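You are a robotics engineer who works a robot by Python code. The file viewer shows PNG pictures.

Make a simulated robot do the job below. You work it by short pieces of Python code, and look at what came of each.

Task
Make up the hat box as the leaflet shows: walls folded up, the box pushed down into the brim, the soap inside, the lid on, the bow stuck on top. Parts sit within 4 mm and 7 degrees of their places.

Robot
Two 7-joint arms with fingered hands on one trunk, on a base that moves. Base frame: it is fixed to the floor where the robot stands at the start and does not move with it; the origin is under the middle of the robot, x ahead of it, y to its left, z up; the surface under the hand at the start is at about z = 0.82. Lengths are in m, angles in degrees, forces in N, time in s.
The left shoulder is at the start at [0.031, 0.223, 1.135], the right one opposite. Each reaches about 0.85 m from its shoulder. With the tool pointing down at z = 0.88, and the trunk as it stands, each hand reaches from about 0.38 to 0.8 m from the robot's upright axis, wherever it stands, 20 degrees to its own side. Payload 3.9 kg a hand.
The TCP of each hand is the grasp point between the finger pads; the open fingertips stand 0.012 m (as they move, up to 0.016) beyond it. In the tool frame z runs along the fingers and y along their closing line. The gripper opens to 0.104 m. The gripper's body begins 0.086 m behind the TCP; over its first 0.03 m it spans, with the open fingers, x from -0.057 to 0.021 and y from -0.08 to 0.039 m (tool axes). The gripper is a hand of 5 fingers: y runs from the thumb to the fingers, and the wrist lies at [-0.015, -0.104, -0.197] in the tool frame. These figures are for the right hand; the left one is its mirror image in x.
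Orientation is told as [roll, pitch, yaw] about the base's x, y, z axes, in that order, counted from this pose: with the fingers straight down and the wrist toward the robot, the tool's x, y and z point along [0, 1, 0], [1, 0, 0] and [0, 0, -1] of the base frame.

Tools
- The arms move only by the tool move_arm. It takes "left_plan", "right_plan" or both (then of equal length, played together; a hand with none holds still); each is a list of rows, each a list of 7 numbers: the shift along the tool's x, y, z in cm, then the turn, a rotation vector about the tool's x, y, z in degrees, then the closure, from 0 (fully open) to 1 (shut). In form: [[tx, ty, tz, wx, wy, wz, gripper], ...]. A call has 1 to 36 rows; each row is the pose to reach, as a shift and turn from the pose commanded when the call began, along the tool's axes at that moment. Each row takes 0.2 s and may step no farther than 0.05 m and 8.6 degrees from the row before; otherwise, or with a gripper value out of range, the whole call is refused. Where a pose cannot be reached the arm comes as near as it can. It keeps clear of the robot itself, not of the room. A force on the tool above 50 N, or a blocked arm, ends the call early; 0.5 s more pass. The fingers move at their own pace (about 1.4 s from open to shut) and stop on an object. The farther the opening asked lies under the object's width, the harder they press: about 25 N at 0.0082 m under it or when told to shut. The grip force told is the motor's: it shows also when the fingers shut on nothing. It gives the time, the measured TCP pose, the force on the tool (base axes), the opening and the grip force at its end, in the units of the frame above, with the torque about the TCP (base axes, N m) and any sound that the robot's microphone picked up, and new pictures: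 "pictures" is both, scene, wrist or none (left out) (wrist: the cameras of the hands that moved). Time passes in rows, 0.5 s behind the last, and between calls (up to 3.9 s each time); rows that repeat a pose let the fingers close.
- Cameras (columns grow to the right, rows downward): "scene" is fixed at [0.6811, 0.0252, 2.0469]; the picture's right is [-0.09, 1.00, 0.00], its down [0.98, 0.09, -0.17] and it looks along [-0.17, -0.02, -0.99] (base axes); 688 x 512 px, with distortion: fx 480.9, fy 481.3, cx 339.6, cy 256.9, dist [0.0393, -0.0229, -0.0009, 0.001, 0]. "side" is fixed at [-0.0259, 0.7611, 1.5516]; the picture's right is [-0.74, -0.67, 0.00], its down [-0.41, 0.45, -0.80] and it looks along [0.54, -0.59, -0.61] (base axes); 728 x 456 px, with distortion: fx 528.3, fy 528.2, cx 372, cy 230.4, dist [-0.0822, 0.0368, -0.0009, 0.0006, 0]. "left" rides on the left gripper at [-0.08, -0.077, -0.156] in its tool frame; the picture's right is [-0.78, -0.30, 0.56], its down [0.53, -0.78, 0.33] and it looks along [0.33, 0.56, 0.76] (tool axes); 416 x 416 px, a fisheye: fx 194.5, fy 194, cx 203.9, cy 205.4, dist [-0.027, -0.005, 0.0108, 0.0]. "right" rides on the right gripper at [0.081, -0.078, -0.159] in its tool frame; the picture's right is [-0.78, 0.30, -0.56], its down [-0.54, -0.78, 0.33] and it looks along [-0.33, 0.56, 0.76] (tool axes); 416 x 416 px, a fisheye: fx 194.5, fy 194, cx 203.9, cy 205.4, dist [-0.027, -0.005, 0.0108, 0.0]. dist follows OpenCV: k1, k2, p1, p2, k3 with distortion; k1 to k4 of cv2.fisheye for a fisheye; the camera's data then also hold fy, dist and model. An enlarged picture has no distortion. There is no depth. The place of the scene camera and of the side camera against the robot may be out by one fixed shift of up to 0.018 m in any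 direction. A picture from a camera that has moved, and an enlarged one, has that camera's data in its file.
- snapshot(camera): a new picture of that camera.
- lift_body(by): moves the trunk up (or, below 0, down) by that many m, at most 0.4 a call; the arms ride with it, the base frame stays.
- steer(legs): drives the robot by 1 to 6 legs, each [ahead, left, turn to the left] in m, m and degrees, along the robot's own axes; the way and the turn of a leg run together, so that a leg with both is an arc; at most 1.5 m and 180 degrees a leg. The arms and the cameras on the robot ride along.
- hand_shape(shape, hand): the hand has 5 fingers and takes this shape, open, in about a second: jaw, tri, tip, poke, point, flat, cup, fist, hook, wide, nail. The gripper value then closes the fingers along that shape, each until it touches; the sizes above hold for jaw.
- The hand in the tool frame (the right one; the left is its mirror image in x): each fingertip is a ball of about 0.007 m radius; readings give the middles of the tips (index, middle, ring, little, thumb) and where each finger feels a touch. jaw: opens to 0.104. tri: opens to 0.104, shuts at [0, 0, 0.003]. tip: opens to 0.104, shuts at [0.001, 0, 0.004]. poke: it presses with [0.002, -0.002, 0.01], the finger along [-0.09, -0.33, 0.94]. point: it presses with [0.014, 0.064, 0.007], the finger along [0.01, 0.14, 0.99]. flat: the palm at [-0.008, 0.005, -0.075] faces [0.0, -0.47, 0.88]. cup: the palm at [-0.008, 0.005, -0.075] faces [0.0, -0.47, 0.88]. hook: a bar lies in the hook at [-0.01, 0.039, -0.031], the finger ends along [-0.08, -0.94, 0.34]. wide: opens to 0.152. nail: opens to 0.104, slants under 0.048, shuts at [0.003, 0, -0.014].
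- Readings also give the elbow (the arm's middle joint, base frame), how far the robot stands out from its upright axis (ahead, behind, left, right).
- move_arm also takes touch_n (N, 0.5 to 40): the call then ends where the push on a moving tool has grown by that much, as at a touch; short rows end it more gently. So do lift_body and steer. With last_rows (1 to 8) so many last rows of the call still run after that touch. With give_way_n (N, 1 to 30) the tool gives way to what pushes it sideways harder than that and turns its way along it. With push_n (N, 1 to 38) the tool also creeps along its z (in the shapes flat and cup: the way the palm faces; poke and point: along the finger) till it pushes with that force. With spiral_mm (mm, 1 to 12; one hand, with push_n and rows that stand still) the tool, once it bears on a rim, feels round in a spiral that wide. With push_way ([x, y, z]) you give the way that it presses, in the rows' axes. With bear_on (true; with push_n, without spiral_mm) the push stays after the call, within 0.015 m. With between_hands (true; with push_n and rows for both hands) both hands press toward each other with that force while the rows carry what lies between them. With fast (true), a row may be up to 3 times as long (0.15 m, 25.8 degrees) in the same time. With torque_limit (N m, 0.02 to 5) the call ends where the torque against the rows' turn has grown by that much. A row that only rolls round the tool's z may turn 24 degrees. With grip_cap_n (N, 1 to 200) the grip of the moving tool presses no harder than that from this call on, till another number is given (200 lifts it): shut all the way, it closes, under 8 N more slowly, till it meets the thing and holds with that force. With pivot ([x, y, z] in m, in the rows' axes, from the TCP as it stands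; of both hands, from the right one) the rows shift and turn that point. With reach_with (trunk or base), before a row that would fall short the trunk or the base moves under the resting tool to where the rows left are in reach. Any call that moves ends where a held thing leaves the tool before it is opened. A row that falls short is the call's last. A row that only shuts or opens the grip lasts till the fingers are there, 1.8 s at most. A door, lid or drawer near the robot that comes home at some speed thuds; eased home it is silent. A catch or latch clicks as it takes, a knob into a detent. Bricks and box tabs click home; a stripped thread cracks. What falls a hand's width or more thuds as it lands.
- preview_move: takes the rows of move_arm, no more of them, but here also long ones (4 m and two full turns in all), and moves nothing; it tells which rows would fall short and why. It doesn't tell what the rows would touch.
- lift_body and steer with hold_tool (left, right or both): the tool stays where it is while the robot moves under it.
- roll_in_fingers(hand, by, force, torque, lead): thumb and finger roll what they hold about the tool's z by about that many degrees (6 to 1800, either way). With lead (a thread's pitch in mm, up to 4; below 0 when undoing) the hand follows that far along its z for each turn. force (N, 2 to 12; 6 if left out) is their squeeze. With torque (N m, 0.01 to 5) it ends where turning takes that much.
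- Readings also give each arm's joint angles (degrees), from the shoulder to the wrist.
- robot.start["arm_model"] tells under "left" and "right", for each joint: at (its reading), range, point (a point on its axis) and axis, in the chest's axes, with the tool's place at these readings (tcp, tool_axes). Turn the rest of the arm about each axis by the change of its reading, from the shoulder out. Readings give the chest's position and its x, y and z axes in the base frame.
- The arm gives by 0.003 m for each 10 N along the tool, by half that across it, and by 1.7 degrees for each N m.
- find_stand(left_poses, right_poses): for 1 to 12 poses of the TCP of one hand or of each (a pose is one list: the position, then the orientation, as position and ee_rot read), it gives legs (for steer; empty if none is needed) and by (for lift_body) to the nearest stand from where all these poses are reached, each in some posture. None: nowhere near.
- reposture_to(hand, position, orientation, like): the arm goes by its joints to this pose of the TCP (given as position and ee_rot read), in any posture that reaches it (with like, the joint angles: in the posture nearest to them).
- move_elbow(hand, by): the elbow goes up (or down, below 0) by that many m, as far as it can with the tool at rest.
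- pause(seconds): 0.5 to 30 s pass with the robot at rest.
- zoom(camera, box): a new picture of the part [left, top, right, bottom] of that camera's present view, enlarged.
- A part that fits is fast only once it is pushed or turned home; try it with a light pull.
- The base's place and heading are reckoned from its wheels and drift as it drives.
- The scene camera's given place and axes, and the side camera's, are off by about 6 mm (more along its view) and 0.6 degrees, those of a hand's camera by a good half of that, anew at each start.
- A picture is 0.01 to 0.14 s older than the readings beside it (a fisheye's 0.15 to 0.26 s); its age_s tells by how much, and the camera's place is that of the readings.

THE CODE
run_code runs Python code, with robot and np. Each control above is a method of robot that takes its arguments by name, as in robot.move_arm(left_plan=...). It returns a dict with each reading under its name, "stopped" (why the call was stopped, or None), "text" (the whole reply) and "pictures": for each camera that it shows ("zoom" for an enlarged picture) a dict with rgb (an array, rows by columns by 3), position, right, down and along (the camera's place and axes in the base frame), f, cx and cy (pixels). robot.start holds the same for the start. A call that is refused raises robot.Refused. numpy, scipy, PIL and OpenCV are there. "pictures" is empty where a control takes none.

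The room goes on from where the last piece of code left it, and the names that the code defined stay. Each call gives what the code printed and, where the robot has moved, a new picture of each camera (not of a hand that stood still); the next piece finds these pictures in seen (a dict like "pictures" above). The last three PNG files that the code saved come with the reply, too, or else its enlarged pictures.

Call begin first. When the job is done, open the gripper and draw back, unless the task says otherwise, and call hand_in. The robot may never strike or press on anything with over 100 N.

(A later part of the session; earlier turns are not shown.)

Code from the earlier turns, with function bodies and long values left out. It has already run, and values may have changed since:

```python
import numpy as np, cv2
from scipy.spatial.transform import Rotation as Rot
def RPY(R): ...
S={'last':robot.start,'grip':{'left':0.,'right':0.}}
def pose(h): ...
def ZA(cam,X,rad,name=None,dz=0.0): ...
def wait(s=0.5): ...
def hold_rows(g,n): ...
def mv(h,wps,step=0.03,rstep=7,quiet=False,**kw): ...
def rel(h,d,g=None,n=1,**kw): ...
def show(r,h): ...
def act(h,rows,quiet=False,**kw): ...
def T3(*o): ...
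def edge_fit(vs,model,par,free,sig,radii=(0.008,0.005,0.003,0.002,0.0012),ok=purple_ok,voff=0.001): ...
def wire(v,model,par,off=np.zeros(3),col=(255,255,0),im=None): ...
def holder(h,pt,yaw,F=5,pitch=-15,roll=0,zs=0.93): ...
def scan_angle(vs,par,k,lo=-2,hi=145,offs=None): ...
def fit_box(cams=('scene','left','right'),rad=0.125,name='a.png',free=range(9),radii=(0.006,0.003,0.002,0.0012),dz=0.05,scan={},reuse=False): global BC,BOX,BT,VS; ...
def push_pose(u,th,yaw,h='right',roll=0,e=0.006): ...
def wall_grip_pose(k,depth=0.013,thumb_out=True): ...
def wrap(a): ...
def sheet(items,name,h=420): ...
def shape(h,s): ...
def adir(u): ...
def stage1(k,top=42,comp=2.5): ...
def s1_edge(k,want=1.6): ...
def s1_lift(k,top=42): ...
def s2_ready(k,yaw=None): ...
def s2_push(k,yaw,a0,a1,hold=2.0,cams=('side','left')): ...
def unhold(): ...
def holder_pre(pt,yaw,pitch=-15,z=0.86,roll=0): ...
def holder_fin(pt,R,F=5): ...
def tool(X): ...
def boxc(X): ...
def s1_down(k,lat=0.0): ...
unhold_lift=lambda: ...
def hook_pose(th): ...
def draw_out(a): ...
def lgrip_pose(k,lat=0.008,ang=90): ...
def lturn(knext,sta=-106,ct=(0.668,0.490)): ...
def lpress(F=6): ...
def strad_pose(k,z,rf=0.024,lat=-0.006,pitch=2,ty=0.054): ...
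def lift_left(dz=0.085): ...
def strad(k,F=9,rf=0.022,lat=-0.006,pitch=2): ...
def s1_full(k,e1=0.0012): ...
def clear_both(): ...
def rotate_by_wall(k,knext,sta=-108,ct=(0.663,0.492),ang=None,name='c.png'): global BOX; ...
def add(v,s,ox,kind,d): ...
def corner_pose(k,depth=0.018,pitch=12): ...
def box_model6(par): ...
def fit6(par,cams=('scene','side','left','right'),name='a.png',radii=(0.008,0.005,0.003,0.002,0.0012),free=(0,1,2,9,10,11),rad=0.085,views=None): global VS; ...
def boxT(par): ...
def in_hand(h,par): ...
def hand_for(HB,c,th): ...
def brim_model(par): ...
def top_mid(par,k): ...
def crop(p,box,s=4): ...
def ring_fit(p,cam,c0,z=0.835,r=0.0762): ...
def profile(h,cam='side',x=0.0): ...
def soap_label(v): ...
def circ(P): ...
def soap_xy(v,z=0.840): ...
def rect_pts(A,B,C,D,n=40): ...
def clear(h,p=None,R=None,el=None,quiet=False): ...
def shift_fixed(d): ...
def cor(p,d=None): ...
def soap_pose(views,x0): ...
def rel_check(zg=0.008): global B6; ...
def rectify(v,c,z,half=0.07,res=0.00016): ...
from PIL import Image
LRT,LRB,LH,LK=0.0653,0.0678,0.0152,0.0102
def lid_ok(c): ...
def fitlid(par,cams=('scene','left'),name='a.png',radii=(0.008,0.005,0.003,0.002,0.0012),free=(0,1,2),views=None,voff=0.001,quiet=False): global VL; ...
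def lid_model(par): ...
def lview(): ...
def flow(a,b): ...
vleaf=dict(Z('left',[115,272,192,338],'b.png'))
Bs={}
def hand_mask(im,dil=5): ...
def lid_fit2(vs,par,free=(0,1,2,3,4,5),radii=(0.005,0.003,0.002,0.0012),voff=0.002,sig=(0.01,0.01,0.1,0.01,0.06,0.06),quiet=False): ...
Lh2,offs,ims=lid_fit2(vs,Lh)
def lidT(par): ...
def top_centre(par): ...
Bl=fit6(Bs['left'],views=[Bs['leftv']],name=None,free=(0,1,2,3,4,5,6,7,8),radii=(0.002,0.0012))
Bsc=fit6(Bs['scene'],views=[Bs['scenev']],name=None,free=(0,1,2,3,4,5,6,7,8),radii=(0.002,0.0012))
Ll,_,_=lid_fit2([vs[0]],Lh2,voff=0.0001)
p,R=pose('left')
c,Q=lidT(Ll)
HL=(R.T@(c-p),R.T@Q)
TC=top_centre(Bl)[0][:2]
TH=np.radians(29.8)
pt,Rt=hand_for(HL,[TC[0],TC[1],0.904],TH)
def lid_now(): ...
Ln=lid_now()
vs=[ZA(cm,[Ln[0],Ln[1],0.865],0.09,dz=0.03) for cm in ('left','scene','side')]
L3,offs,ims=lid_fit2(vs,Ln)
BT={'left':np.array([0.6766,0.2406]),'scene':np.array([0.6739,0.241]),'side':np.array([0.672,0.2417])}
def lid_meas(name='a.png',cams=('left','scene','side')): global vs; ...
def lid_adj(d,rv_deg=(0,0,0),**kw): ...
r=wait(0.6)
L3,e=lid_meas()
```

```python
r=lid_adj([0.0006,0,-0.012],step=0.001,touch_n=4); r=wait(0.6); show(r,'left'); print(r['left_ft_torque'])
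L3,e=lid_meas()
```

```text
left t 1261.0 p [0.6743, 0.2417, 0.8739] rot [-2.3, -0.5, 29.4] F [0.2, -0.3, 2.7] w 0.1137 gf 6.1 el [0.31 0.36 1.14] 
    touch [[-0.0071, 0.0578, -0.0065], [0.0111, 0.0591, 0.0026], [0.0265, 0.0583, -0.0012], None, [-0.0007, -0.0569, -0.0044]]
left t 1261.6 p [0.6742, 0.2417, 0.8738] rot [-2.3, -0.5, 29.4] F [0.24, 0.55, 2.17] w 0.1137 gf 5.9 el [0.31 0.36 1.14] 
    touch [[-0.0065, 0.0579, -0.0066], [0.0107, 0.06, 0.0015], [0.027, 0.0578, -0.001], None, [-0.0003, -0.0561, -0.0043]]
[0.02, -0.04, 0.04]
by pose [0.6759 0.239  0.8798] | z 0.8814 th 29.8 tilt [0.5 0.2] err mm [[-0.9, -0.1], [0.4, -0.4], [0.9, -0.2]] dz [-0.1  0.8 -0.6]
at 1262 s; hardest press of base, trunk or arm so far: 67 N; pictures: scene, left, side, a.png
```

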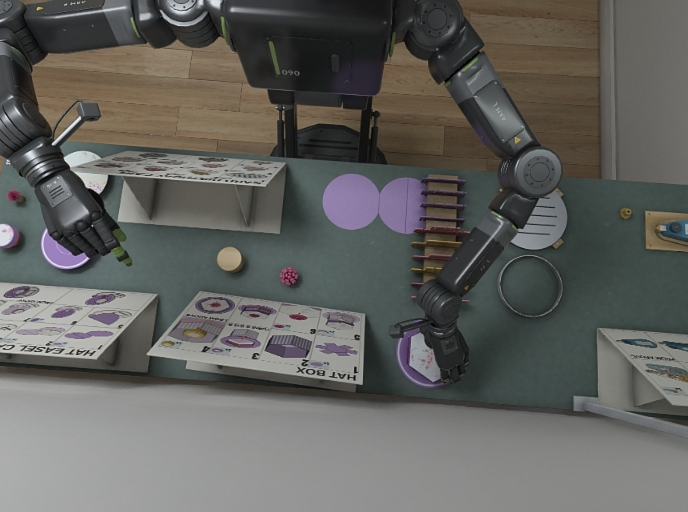

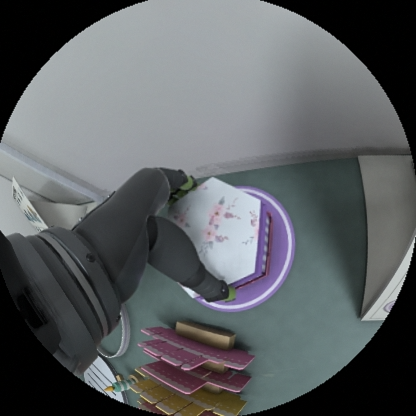

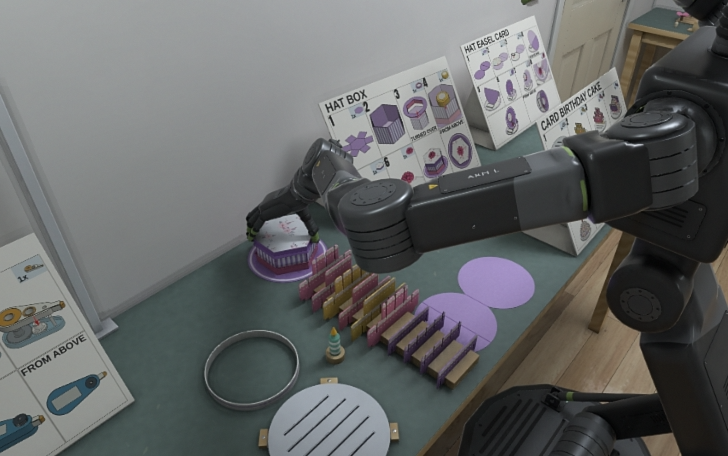

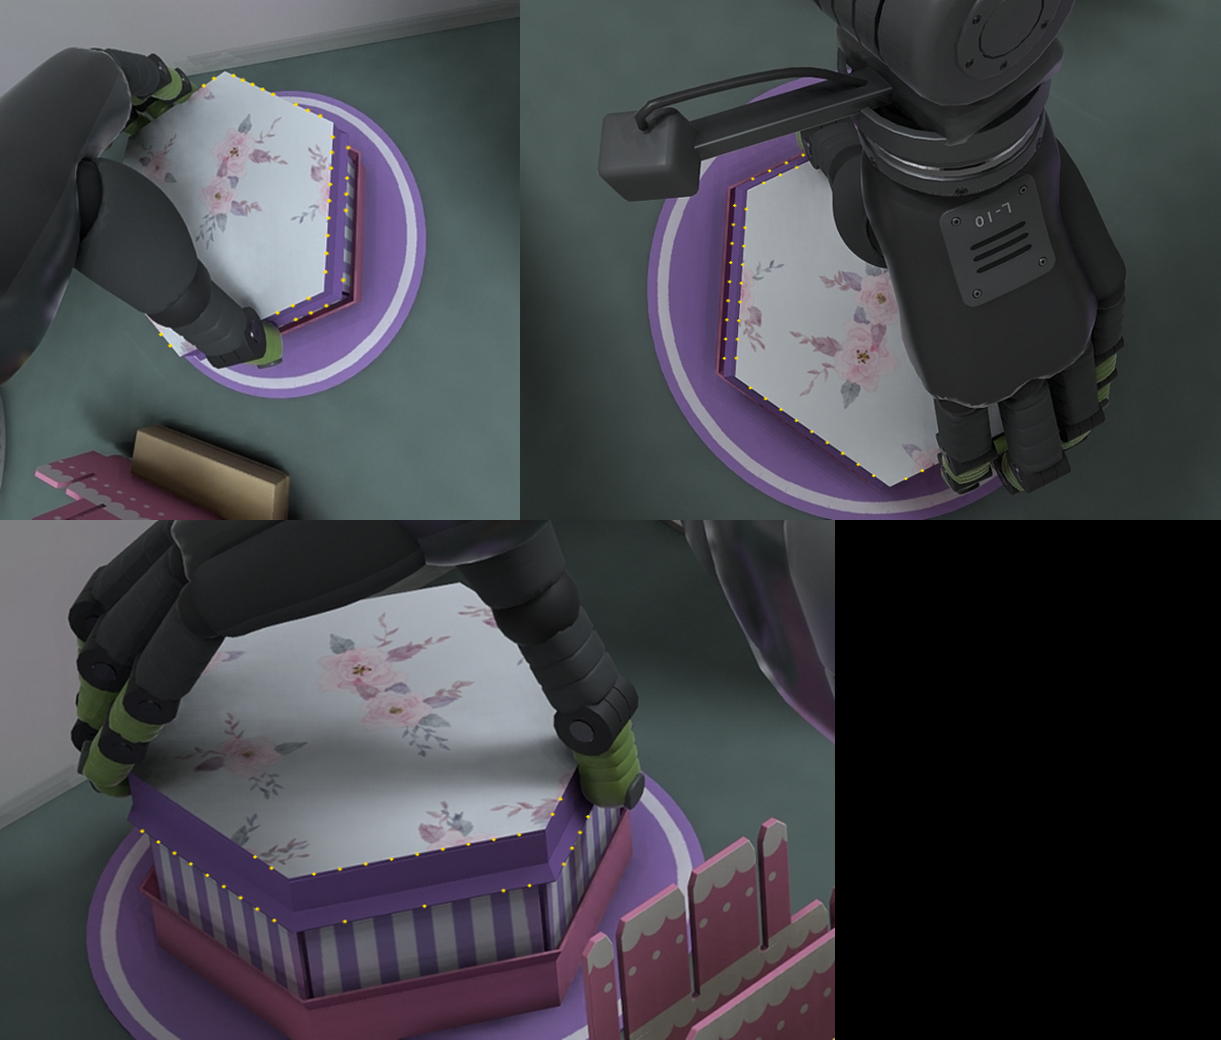

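```python
r=lid_adj([0,0,-0.002],step=0.0005,touch_n=4); r=wait(0.5); show(r,'left')
r=lid_adj([0,0,0.0015],step=0.001,quiet=True)
r=act('left',hold_rows(0.2,2)+hold_rows(0.08,3)); 
r=rel('left',[0,0,0.05],step=0.01); r=wait(0.6)
LF6=np.array([0.675,0.2408,np.radians(29.8),0.8818,0,0])
vs=[ZA(cm,[LF6[0],LF6[1],0.86],0.09,dz=0.035) for cm in ('left','scene','side')]
LF6,offs,ims=lid_fit2(vs,LF6); sheet(ims,'a.png',520)
```

```text
left t 1262.6 p [0.6742, 0.2414, 0.8734] rot [-2.3, -0.5, 29.3] F [-0.5, 0.9, 4.5] w 0.1138 gf 5.8 el [0.31 0.36 1.14] 
    touch [[-0.0074, 0.058, -0.0072], [0.0111, 0.0596, 0.0024], [0.0273, 0.0584, -0.0022], None, [-0.0001, -0.0575, -0.0053]]
left t 1263.1 p [0.6742, 0.2414, 0.8734] rot [-2.3, -0.5, 29.3] F [-0.02, 0.69, 4.88] w 0.1138 gf 6.1 el [0.31 0.36 1.14] 
    touch [[-0.0073, 0.0582, -0.007], [0.0107, 0.0584, 0.002], [0.027, 0.0592, -0.0014], None, [-0.0002, -0.0575, -0.005]]
left t 1266.1 p [0.675, 0.2414, 0.8734] rot [-2.2, -0.4, 29.4] F [0.1, -0.06, 0.42] w 0.1411 gf 0.0 el [0.31 0.36 1.14] 
left t 1267.5 p [0.6752, 0.2414, 0.9218] rot [-2.2, -0.4, 29.4] F [-0.1, -0.6, 1.0] w 0.1411 gf 0.0 el [0.31 0.37 1.16] 
lid ['left', 'scene', 'side'] [0.6742 0.241  0.8818] th 29.8 tilt [ 0.2 -0.4] [52, 41, 69] [[1.9, -0.2, -0.9], [0.3, -0.7, 0.2], [-2.3, 0.9, 0.7]]
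at 1268 s; hardest press of base, trunk or arm so far: 67 N; pictures: scene, left, side, a.png
```

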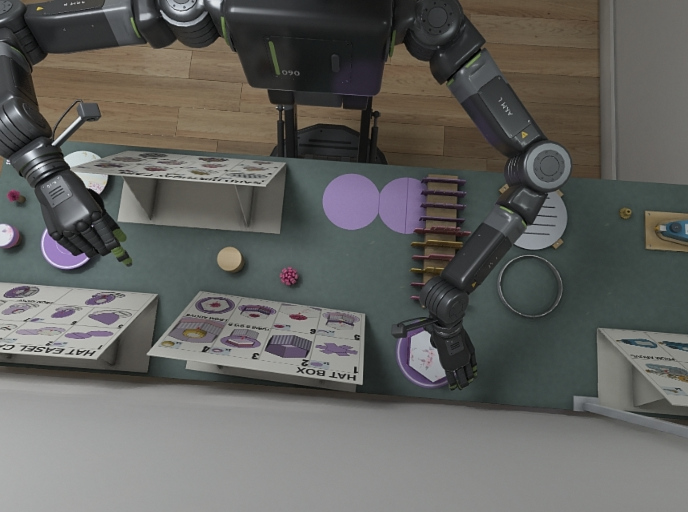

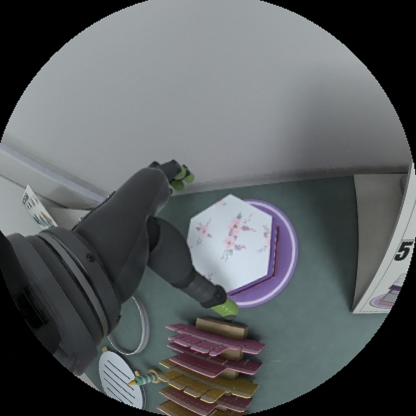

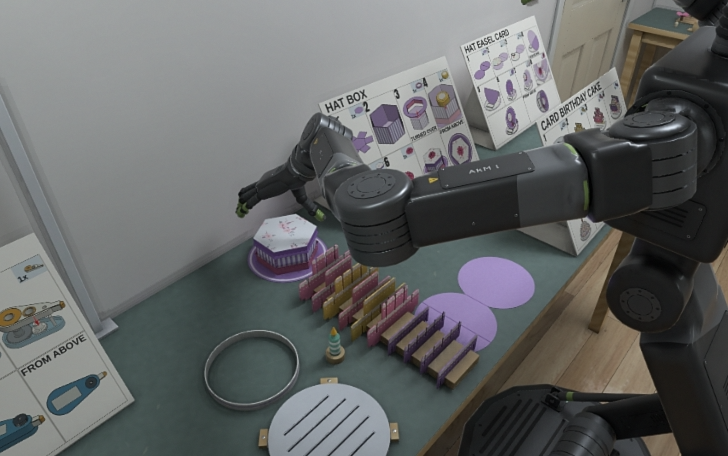

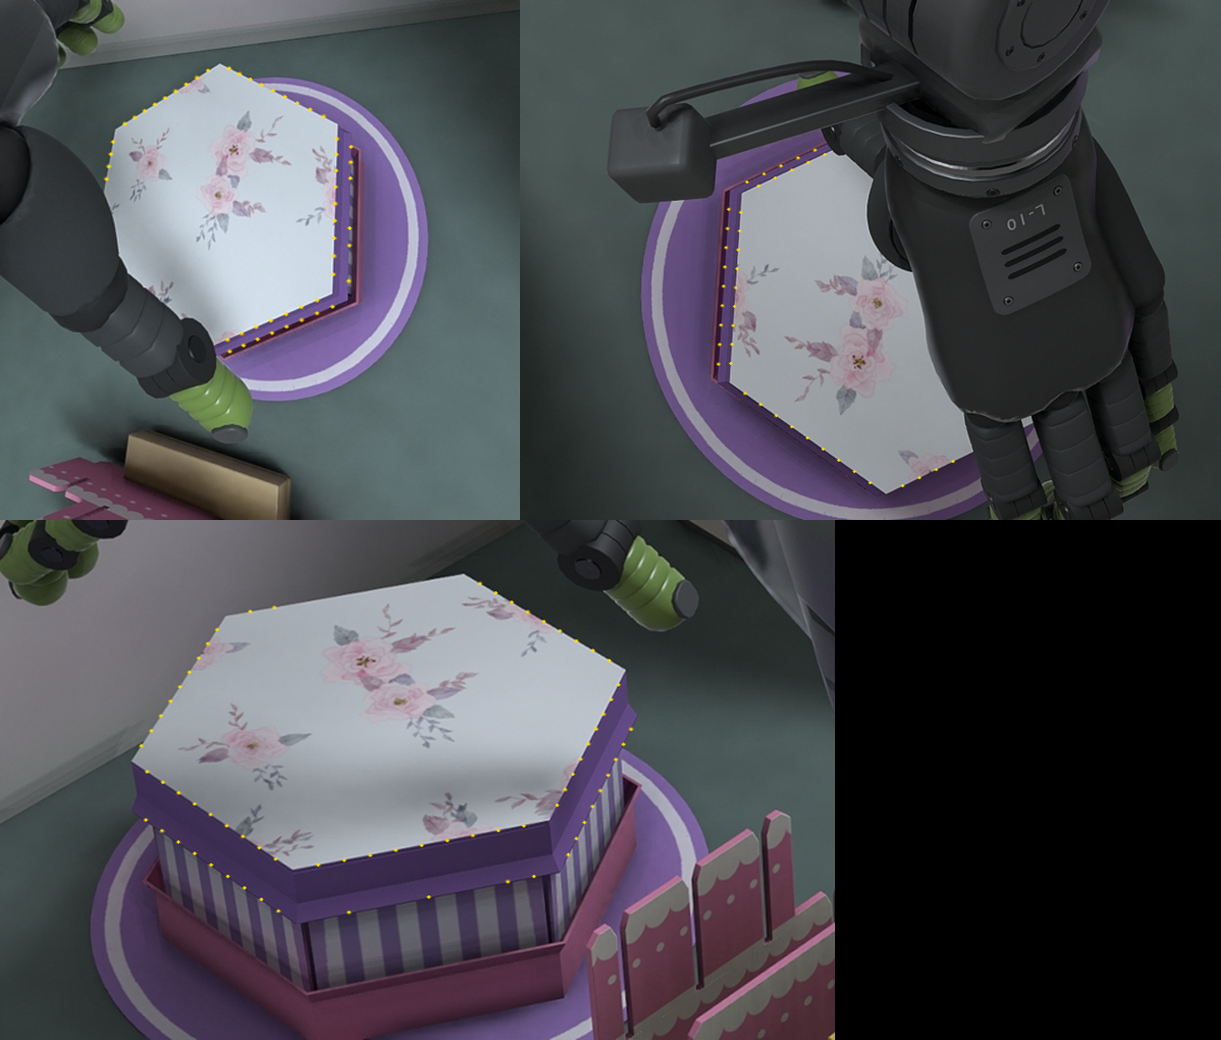

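```python
mv('left',[([0.6785,0.2425,0.93],[0,0,30],None)],quiet=True)
shape('left','tri'); r=act('left',hold_rows(0.42,3),grip_cap_n=10); print(r['left_fingertips'])
mv('left',[([0.6785,0.2425,0.899],[0,0,30],None)],step=0.01,quiet=True,touch_n=3)
r=rel('left',[0,0,-0.010],step=0.001,touch_n=2)
r=act('left',hold_rows(0.42,20),push_n=12); print(r['text'][:1500])
```

```text
left t 1271.4 p [0.6782, 0.2422, 0.9289] rot [-0.2, 0.1, 29.9] F [-0.02, -0.16, 0.1] w 0.0599 gf 0.0 el [0.32 0.36 1.16] 
[[-0.0092, 0.0373, 0.0042], [0.0091, 0.0371, 0.0048], [0.0247, -0.0063, -0.0546], [0.0356, -0.0078, -0.0613], [0.0003, -0.0376, 0.0034]]
left t 1276.1 p [0.6785, 0.2427, 0.893] rot [0.4, 0.0, 29.9] F [-0.2, 0.2, 0.0] w 0.0605 gf 0.1 el [0.32 0.35 1.15] | STOP: stopped in row 9 (left hand): the force on the tool changed by as much as was asked; the commanded pose now li
    touch [None, [0.0134, 0.0371, 0.0118], None, None, None]
left t 1280.6 p [0.6791, 0.2415, 0.8929] rot [0.2, -0.6, 30.0] F [-1.18, 0.14, 11.44] w 0.0596 gf 0.1 el [0.33 0.35 1.15] 
    touch [None, [0.0107, 0.0364, 0.0122], None, None, [-0.0039, -0.0425, 0.0118]]
t: 1280.6
left_position: [0.6791, 0.2415, 0.8929]
left_ee_rot: [0.2, -0.6, 30.0]
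left_ft_force: [-1.8, -0.6, 11.4]
left_mean force: [-1.18, 0.14, 11.44]
left_ft_torque: [0.19, -0.06, 0.01]
left_grip_width: 0.0596
left_finger_force: 0.1
left_shape: tri
left_fingertips: [[-0.0076, 0.0374, 0.0045], [0.0086, 0.0382, 0.0049], [0.0247, -0.0063, -0.0546], [0.0356, -0.0078, -0.0613], [0.0003, -0.0376, 0.0034]]
left_touch: [-, [0.0107, 0.0364, 0.0122], -, -, [-0.0039, -0.0425, 0.0118]]
left_joint angles: [71.3, 42.6, -84.4, 76.6, 41.2, -66.1, 75.1]
left_elbow: [0.3254, 0.3513, 1.1501]
right_position: [0.545, -0.338, 1.2794]
right_ee_rot: [-0.3, -39.8, 39.9]
right_ft_force: [0.2, -0.1, 0.2]
right_mean force: [-0.21, -0.04, 0.07]
right_ft_torque: [0.0, -0.02, 0.0]
right_grip_width: 0.0602
right_finger_force: 0.1
right_shape: tip
right_fingertips: [[0.0001, 0.0372, 0.0035], [-0.0089, -0.0044, -0.0471], [-0.0252, -0.0078, -0.0568], [-0.0358, -0.0082, -0.062], [-0.0004, -0.0382, 0.0032]]
right_joint angles: [83.9, 80.2, -56.3, 113.2, 107.0, -38.8, -6.5]
right_elbow: [0.1659, -0.6222, 1.2335]
left joints allow a turn about the tool's z of: [100.0, -70.0]
trunk travel left (down, up): [-0.345, 0.047]
robot x, y, heading: [0.0776, -0.0818, 0.5]
stands out: [0.668, 0.339, 0.498, 0.614]
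chest position: [0.0458, -0.082, 1.2304]
chest axes: [[0.9999, 0.0092, -0.0085], [-0.0092, 1.0, 0.0012], [0.0085, -0.0011, 1.0]]
hardest press of base, trunk or arm so far: 67 N
stops so far: 2
at 1281 s; hardest press of base, trunk or arm so far: 67 N; pictures: scene, left, side
```

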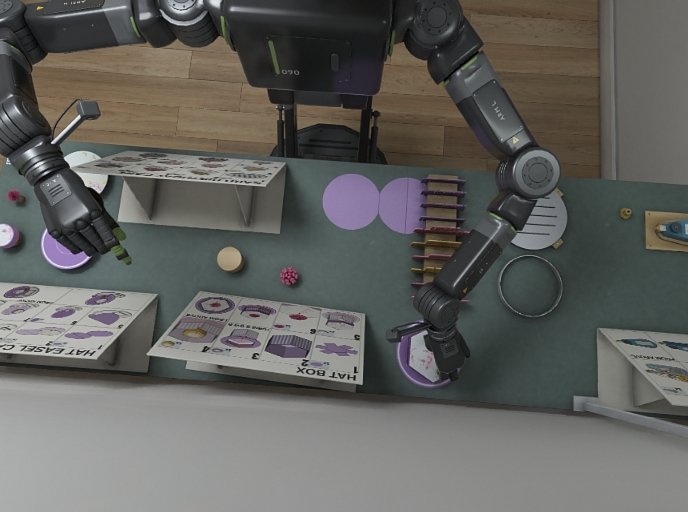

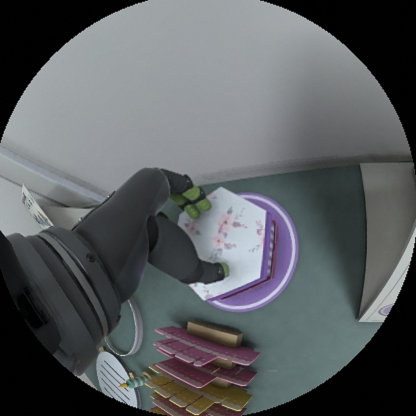

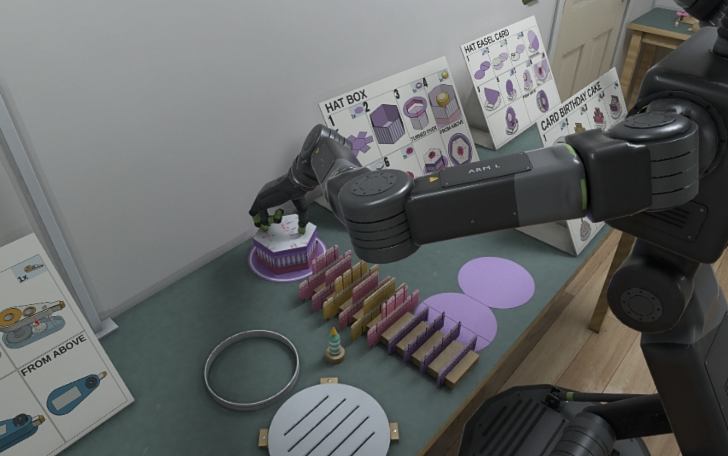

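```python
rel('left',[0,0,0.012],step=0.004,quiet=True); rel('left',[0,0,0.05],step=0.015,quiet=True)
W=[([0.60,0.24,0.98],[0,0,10],0.3),([0.52,0.08,0.98],[0,0,-50],0.3),([0.515,-0.10,0.94],[0,0,-90],0.3)]
r=mv('left',W,step=0.025,rstep=6); clear('left'); wait(0.8)
BC=np.array([0.515,-0.121,0.847])
vb=[ZA(cm,BC,0.04) for cm in ('left','scene','side','right')]
sheet(vb,'a.png',520)
```

```text
left t 1287.8 p [0.5139, -0.1002, 0.9399] rot [-0.3, -0.1, -90.1] F [-0.3, 0.1, -0.7] w 0.0716 gf 0.0 el [0.38 0.27 1.15] 
left clear {'cam': (0.128, 'cake'), 'palm': (0.093, 'hat'), 'wrist': (0.147, 'hat'), 'fore': (0.153, 'hat'), 'elbow': (0.33, 'hat')}
at 1289 s; hardest press of base, trunk or arm so far: 67 N; pictures: scene, left, side, a.png
```

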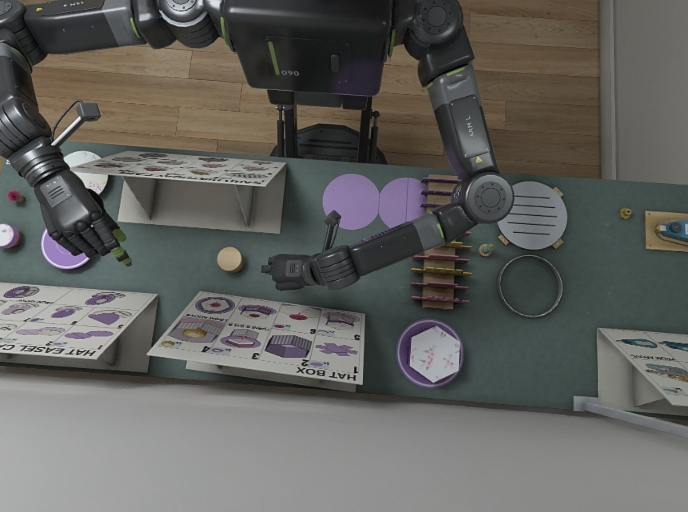

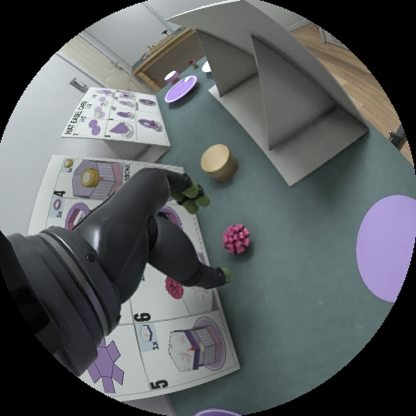

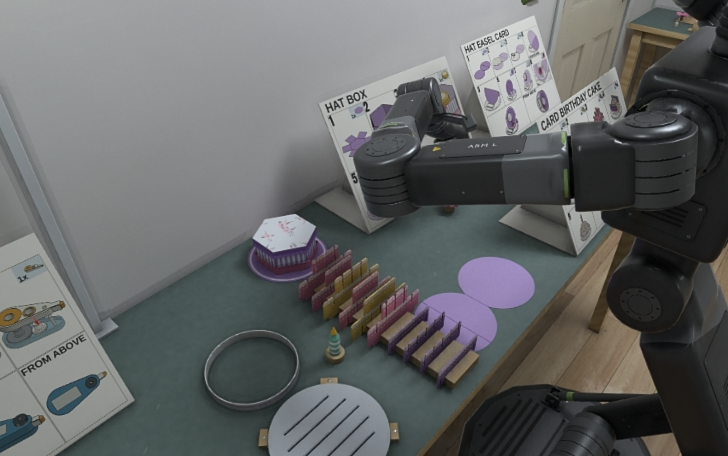

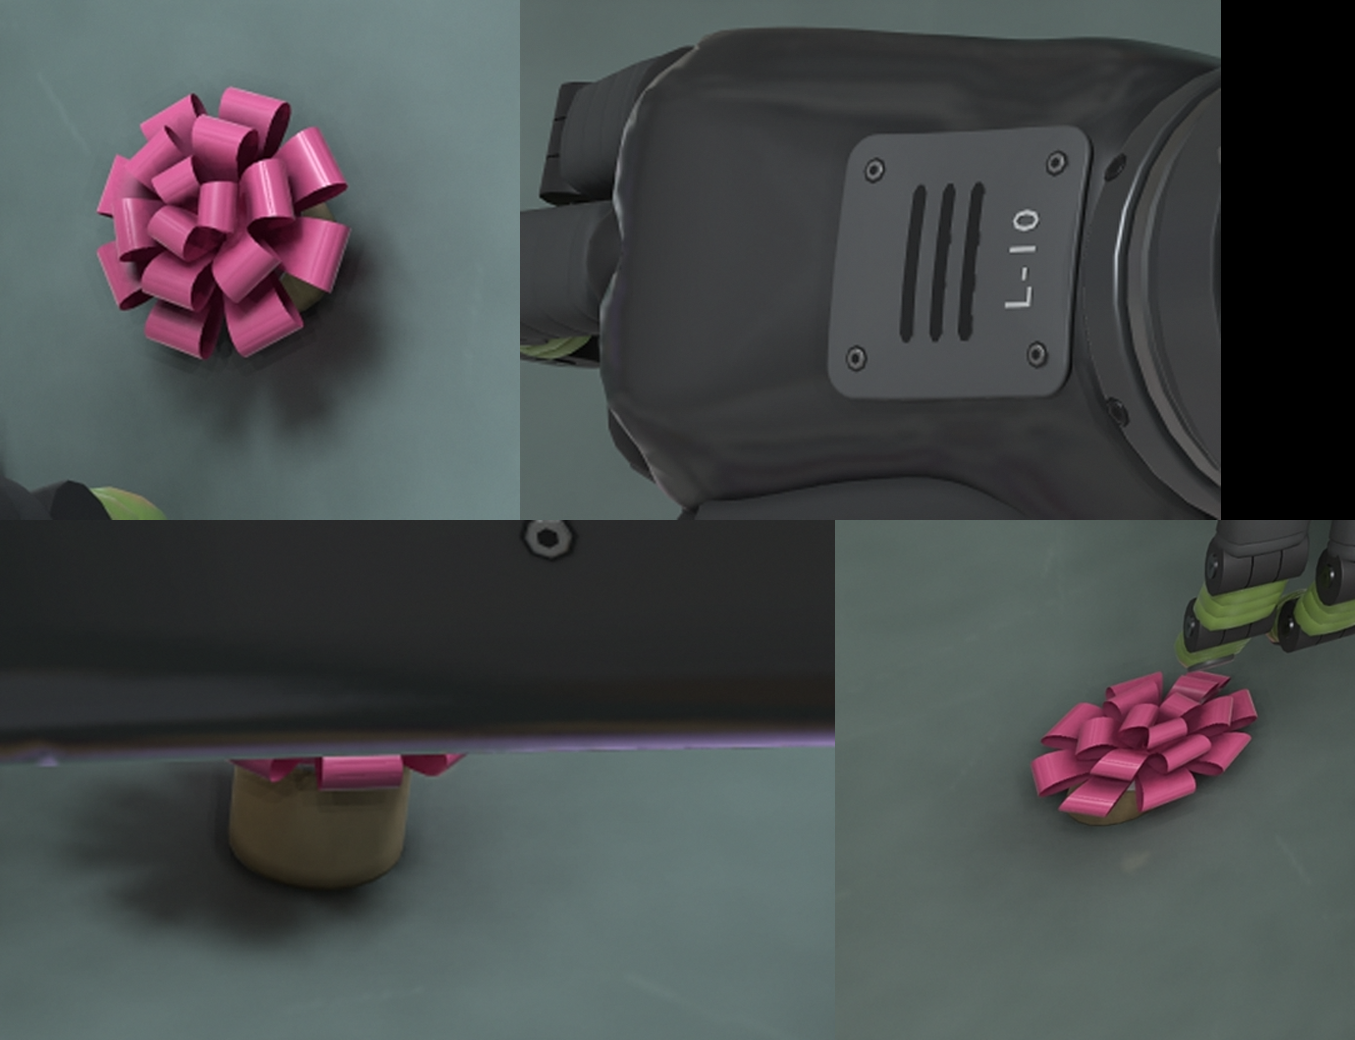

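```python
vb_left1=vb[0]
r=mv('left',[([0.52,0.02,0.90],[0,0,-45],0.3)],step=0.02,rstep=6); clear('left'); wait(0.8)
vb2=[ZA(cm,BC,0.035) for cm in ('left','scene','side')]
sheet(vb2,'a.png',600)
im=cv2.resize(vleaf['rgb'][50:310,90:380],None,fx=4,fy=4,interpolation=cv2.INTER_CUBIC); Image.fromarray(np.clip(im*1.7,0,255).astype(np.uint8)).save('b.png')
```

```text
left t 1290.6 p [0.5205, 0.0199, 0.9004] rot [-0.4, 0.0, -45.0] F [0.0, -0.2, 0.6] w 0.0716 gf 0.1 el [0.31 0.37 1.14] 
left clear {'cam': (0.161, 'cake'), 'palm': (0.077, 'hat'), 'wrist': (0.195, 'hat'), 'fore': (0.201, 'hat'), 'elbow': (0.431, 'hat')}
at 1291 s; hardest press of base, trunk or arm so far: 67 N; pictures: scene, left, side, a.png, b.png
```

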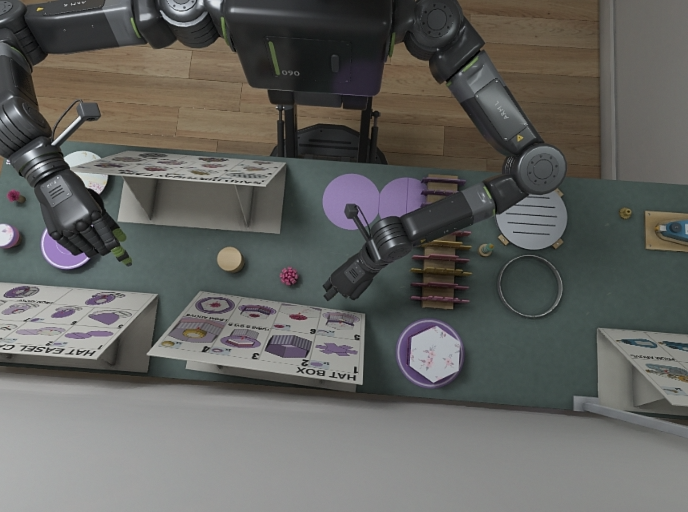

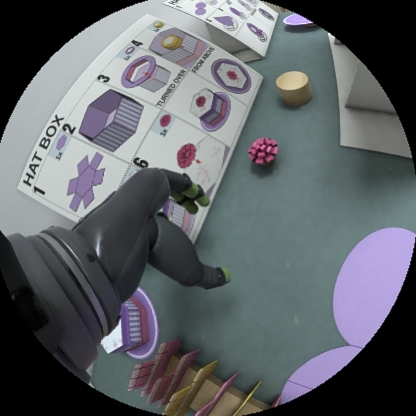

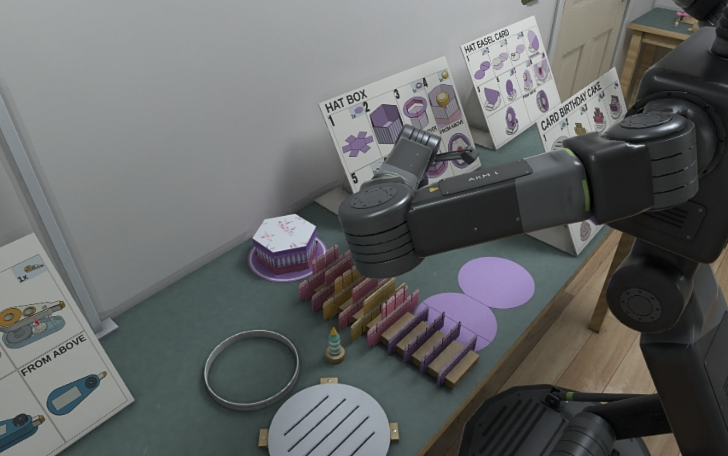

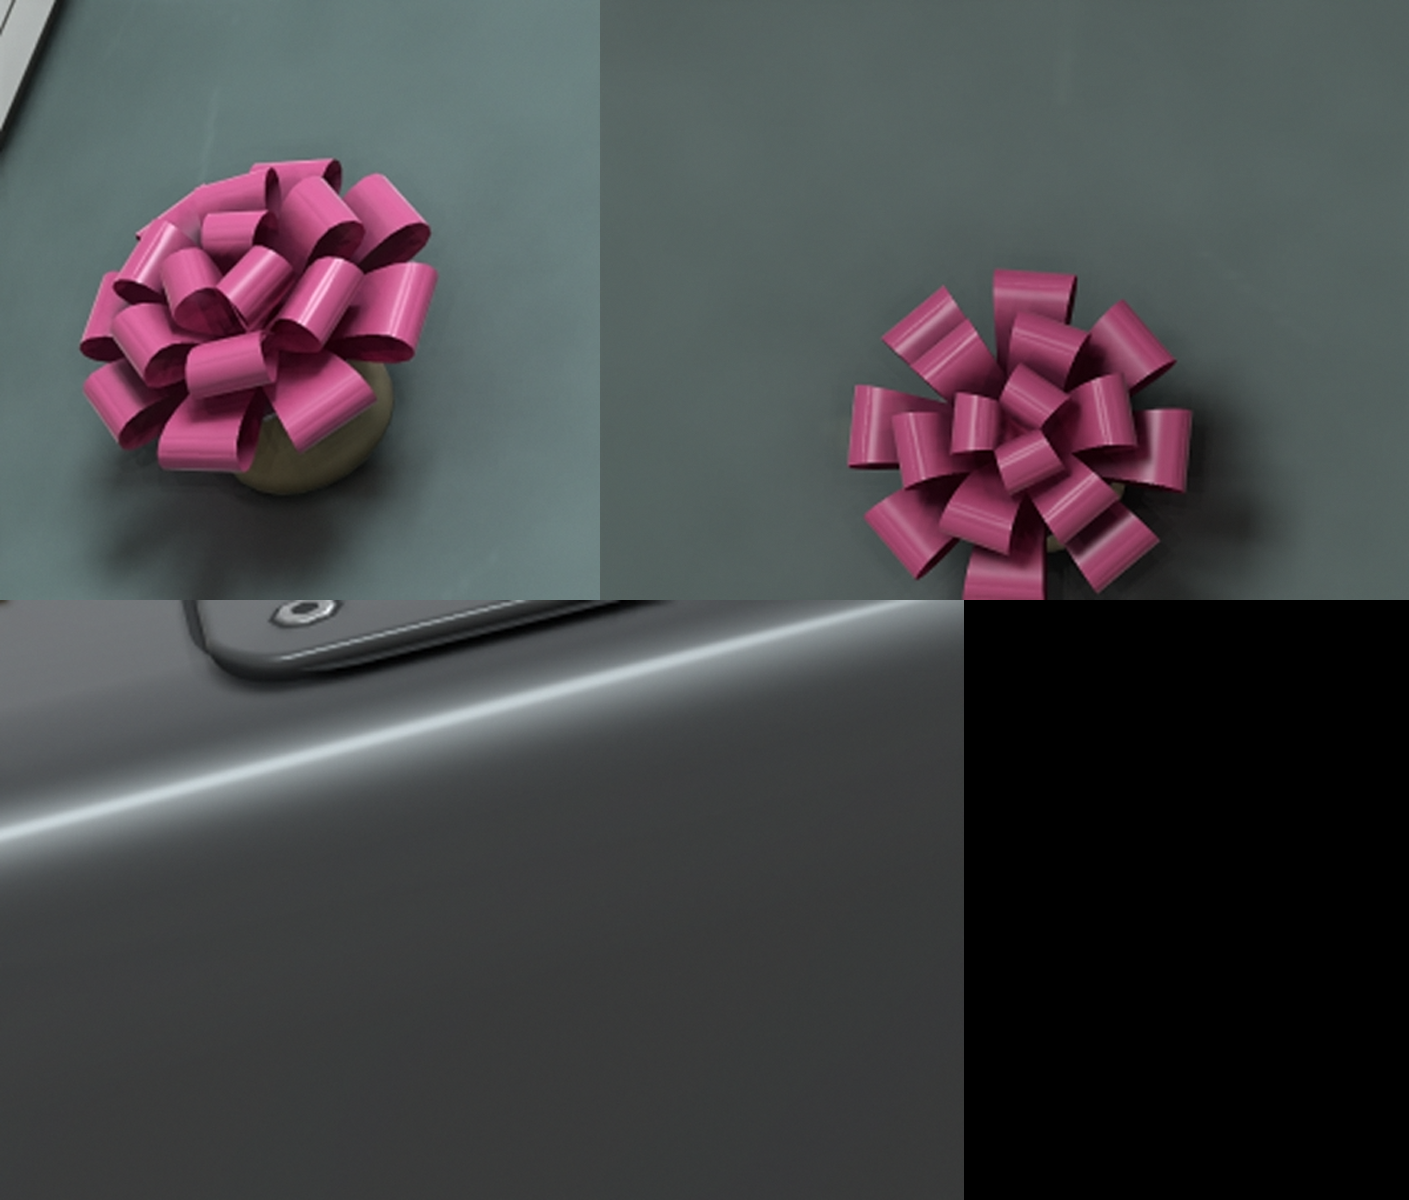

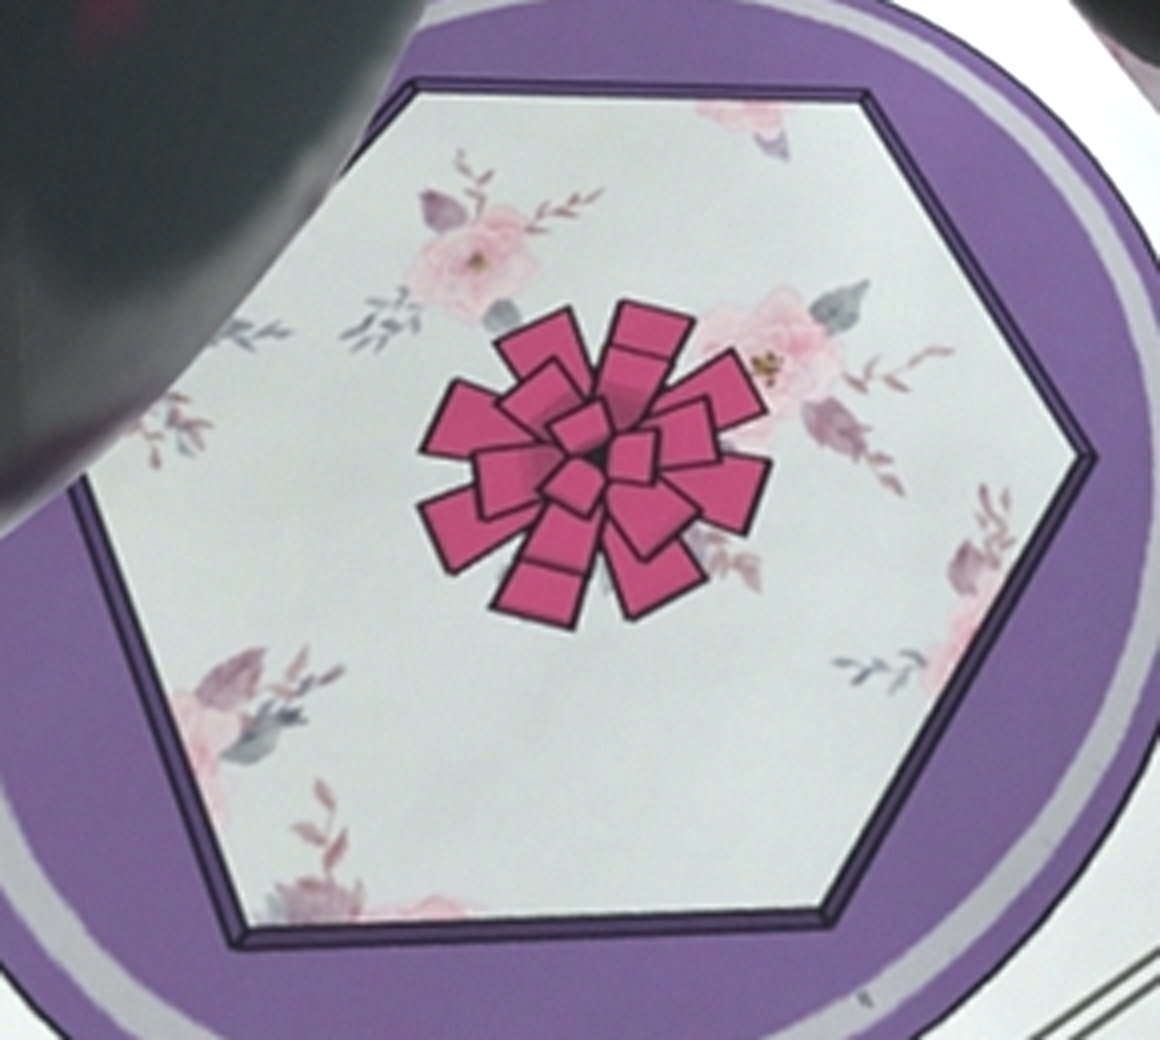

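```python
half=0.07; res=0.0002
pts=np.array([[416,93],[860,100],[1080,455],[821,907],[246,929]],np.float32)
ang=np.radians([59.8,-0.2,299.8,239.8,179.8]); dst=np.stack([(LRT*np.sin(ang)+half)/res,(LRT*np.cos(ang)+half)/res],1).astype(np.float32)
Hm,_=cv2.findHomography(pts,dst); leafR=cv2.warpPerspective(np.clip(im*1.7,0,255).astype(np.uint8),Hm,(700,700))
print(np.round(cv2.perspectiveTransform(pts[None],Hm)[0]-dst,1))
outer=np.array([[623,301],[694,319],[731,349],[766,411],[771,461],[748,535],[706,578],[630,619],[574,629],[491,608],[452,573],[418,507],[421,451],[456,380],[496,342],[570,308]],np.float32)
o=cv2.perspectiveTransform(outer[None],Hm)[0]*res-half; o=o[:,::-1]; cb=o.mean(0); print('bow centre in leaflet',cb,'r',np.linalg.norm(o-cb,axis=1).mean())
m=(o[0::2]+o[1::2])/2-cb; print('outer loop dirs',np.round(np.degrees(np.arctan2(m[:,1],m[:,0])),1))
vl=ZA('scene',[0.674,0.241,0.87],0.08); lr,_=rectify(vl,[0.6745,0.2403],0.882,half,res)
vsb=ZA('scene',[0.519,-0.121,0.847],0.04); br,to=rectify(vsb,[0.518,-0.121],0.845,0.035,0.0001)
sheet([leafR,(lr/1.6).astype(np.uint8),br],'a.png',600)
Image.fromarray(np.hstack([cv2.resize(leafR[175:525,175:525],(700,700),interpolation=cv2.INTER_CUBIC),br[:700,:700]])).save('b.png')
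```

```text
[[-0.4 -0.2]
 [ 0.4  0.6]
 [-0.1 -0.8]
 [-0.3  0.6]
 [ 0.3 -0.2]]
bow centre in leaflet [ 0.0001 -0.0002] r 0.022836784
outer loop dirs [  14.8  -30.1  -75.3 -120.3 -165.   149.7  104.3   59.7]
at 1291 s; hardest press of base, trunk or arm so far: 67 N; pictures: a.png, b.png
```

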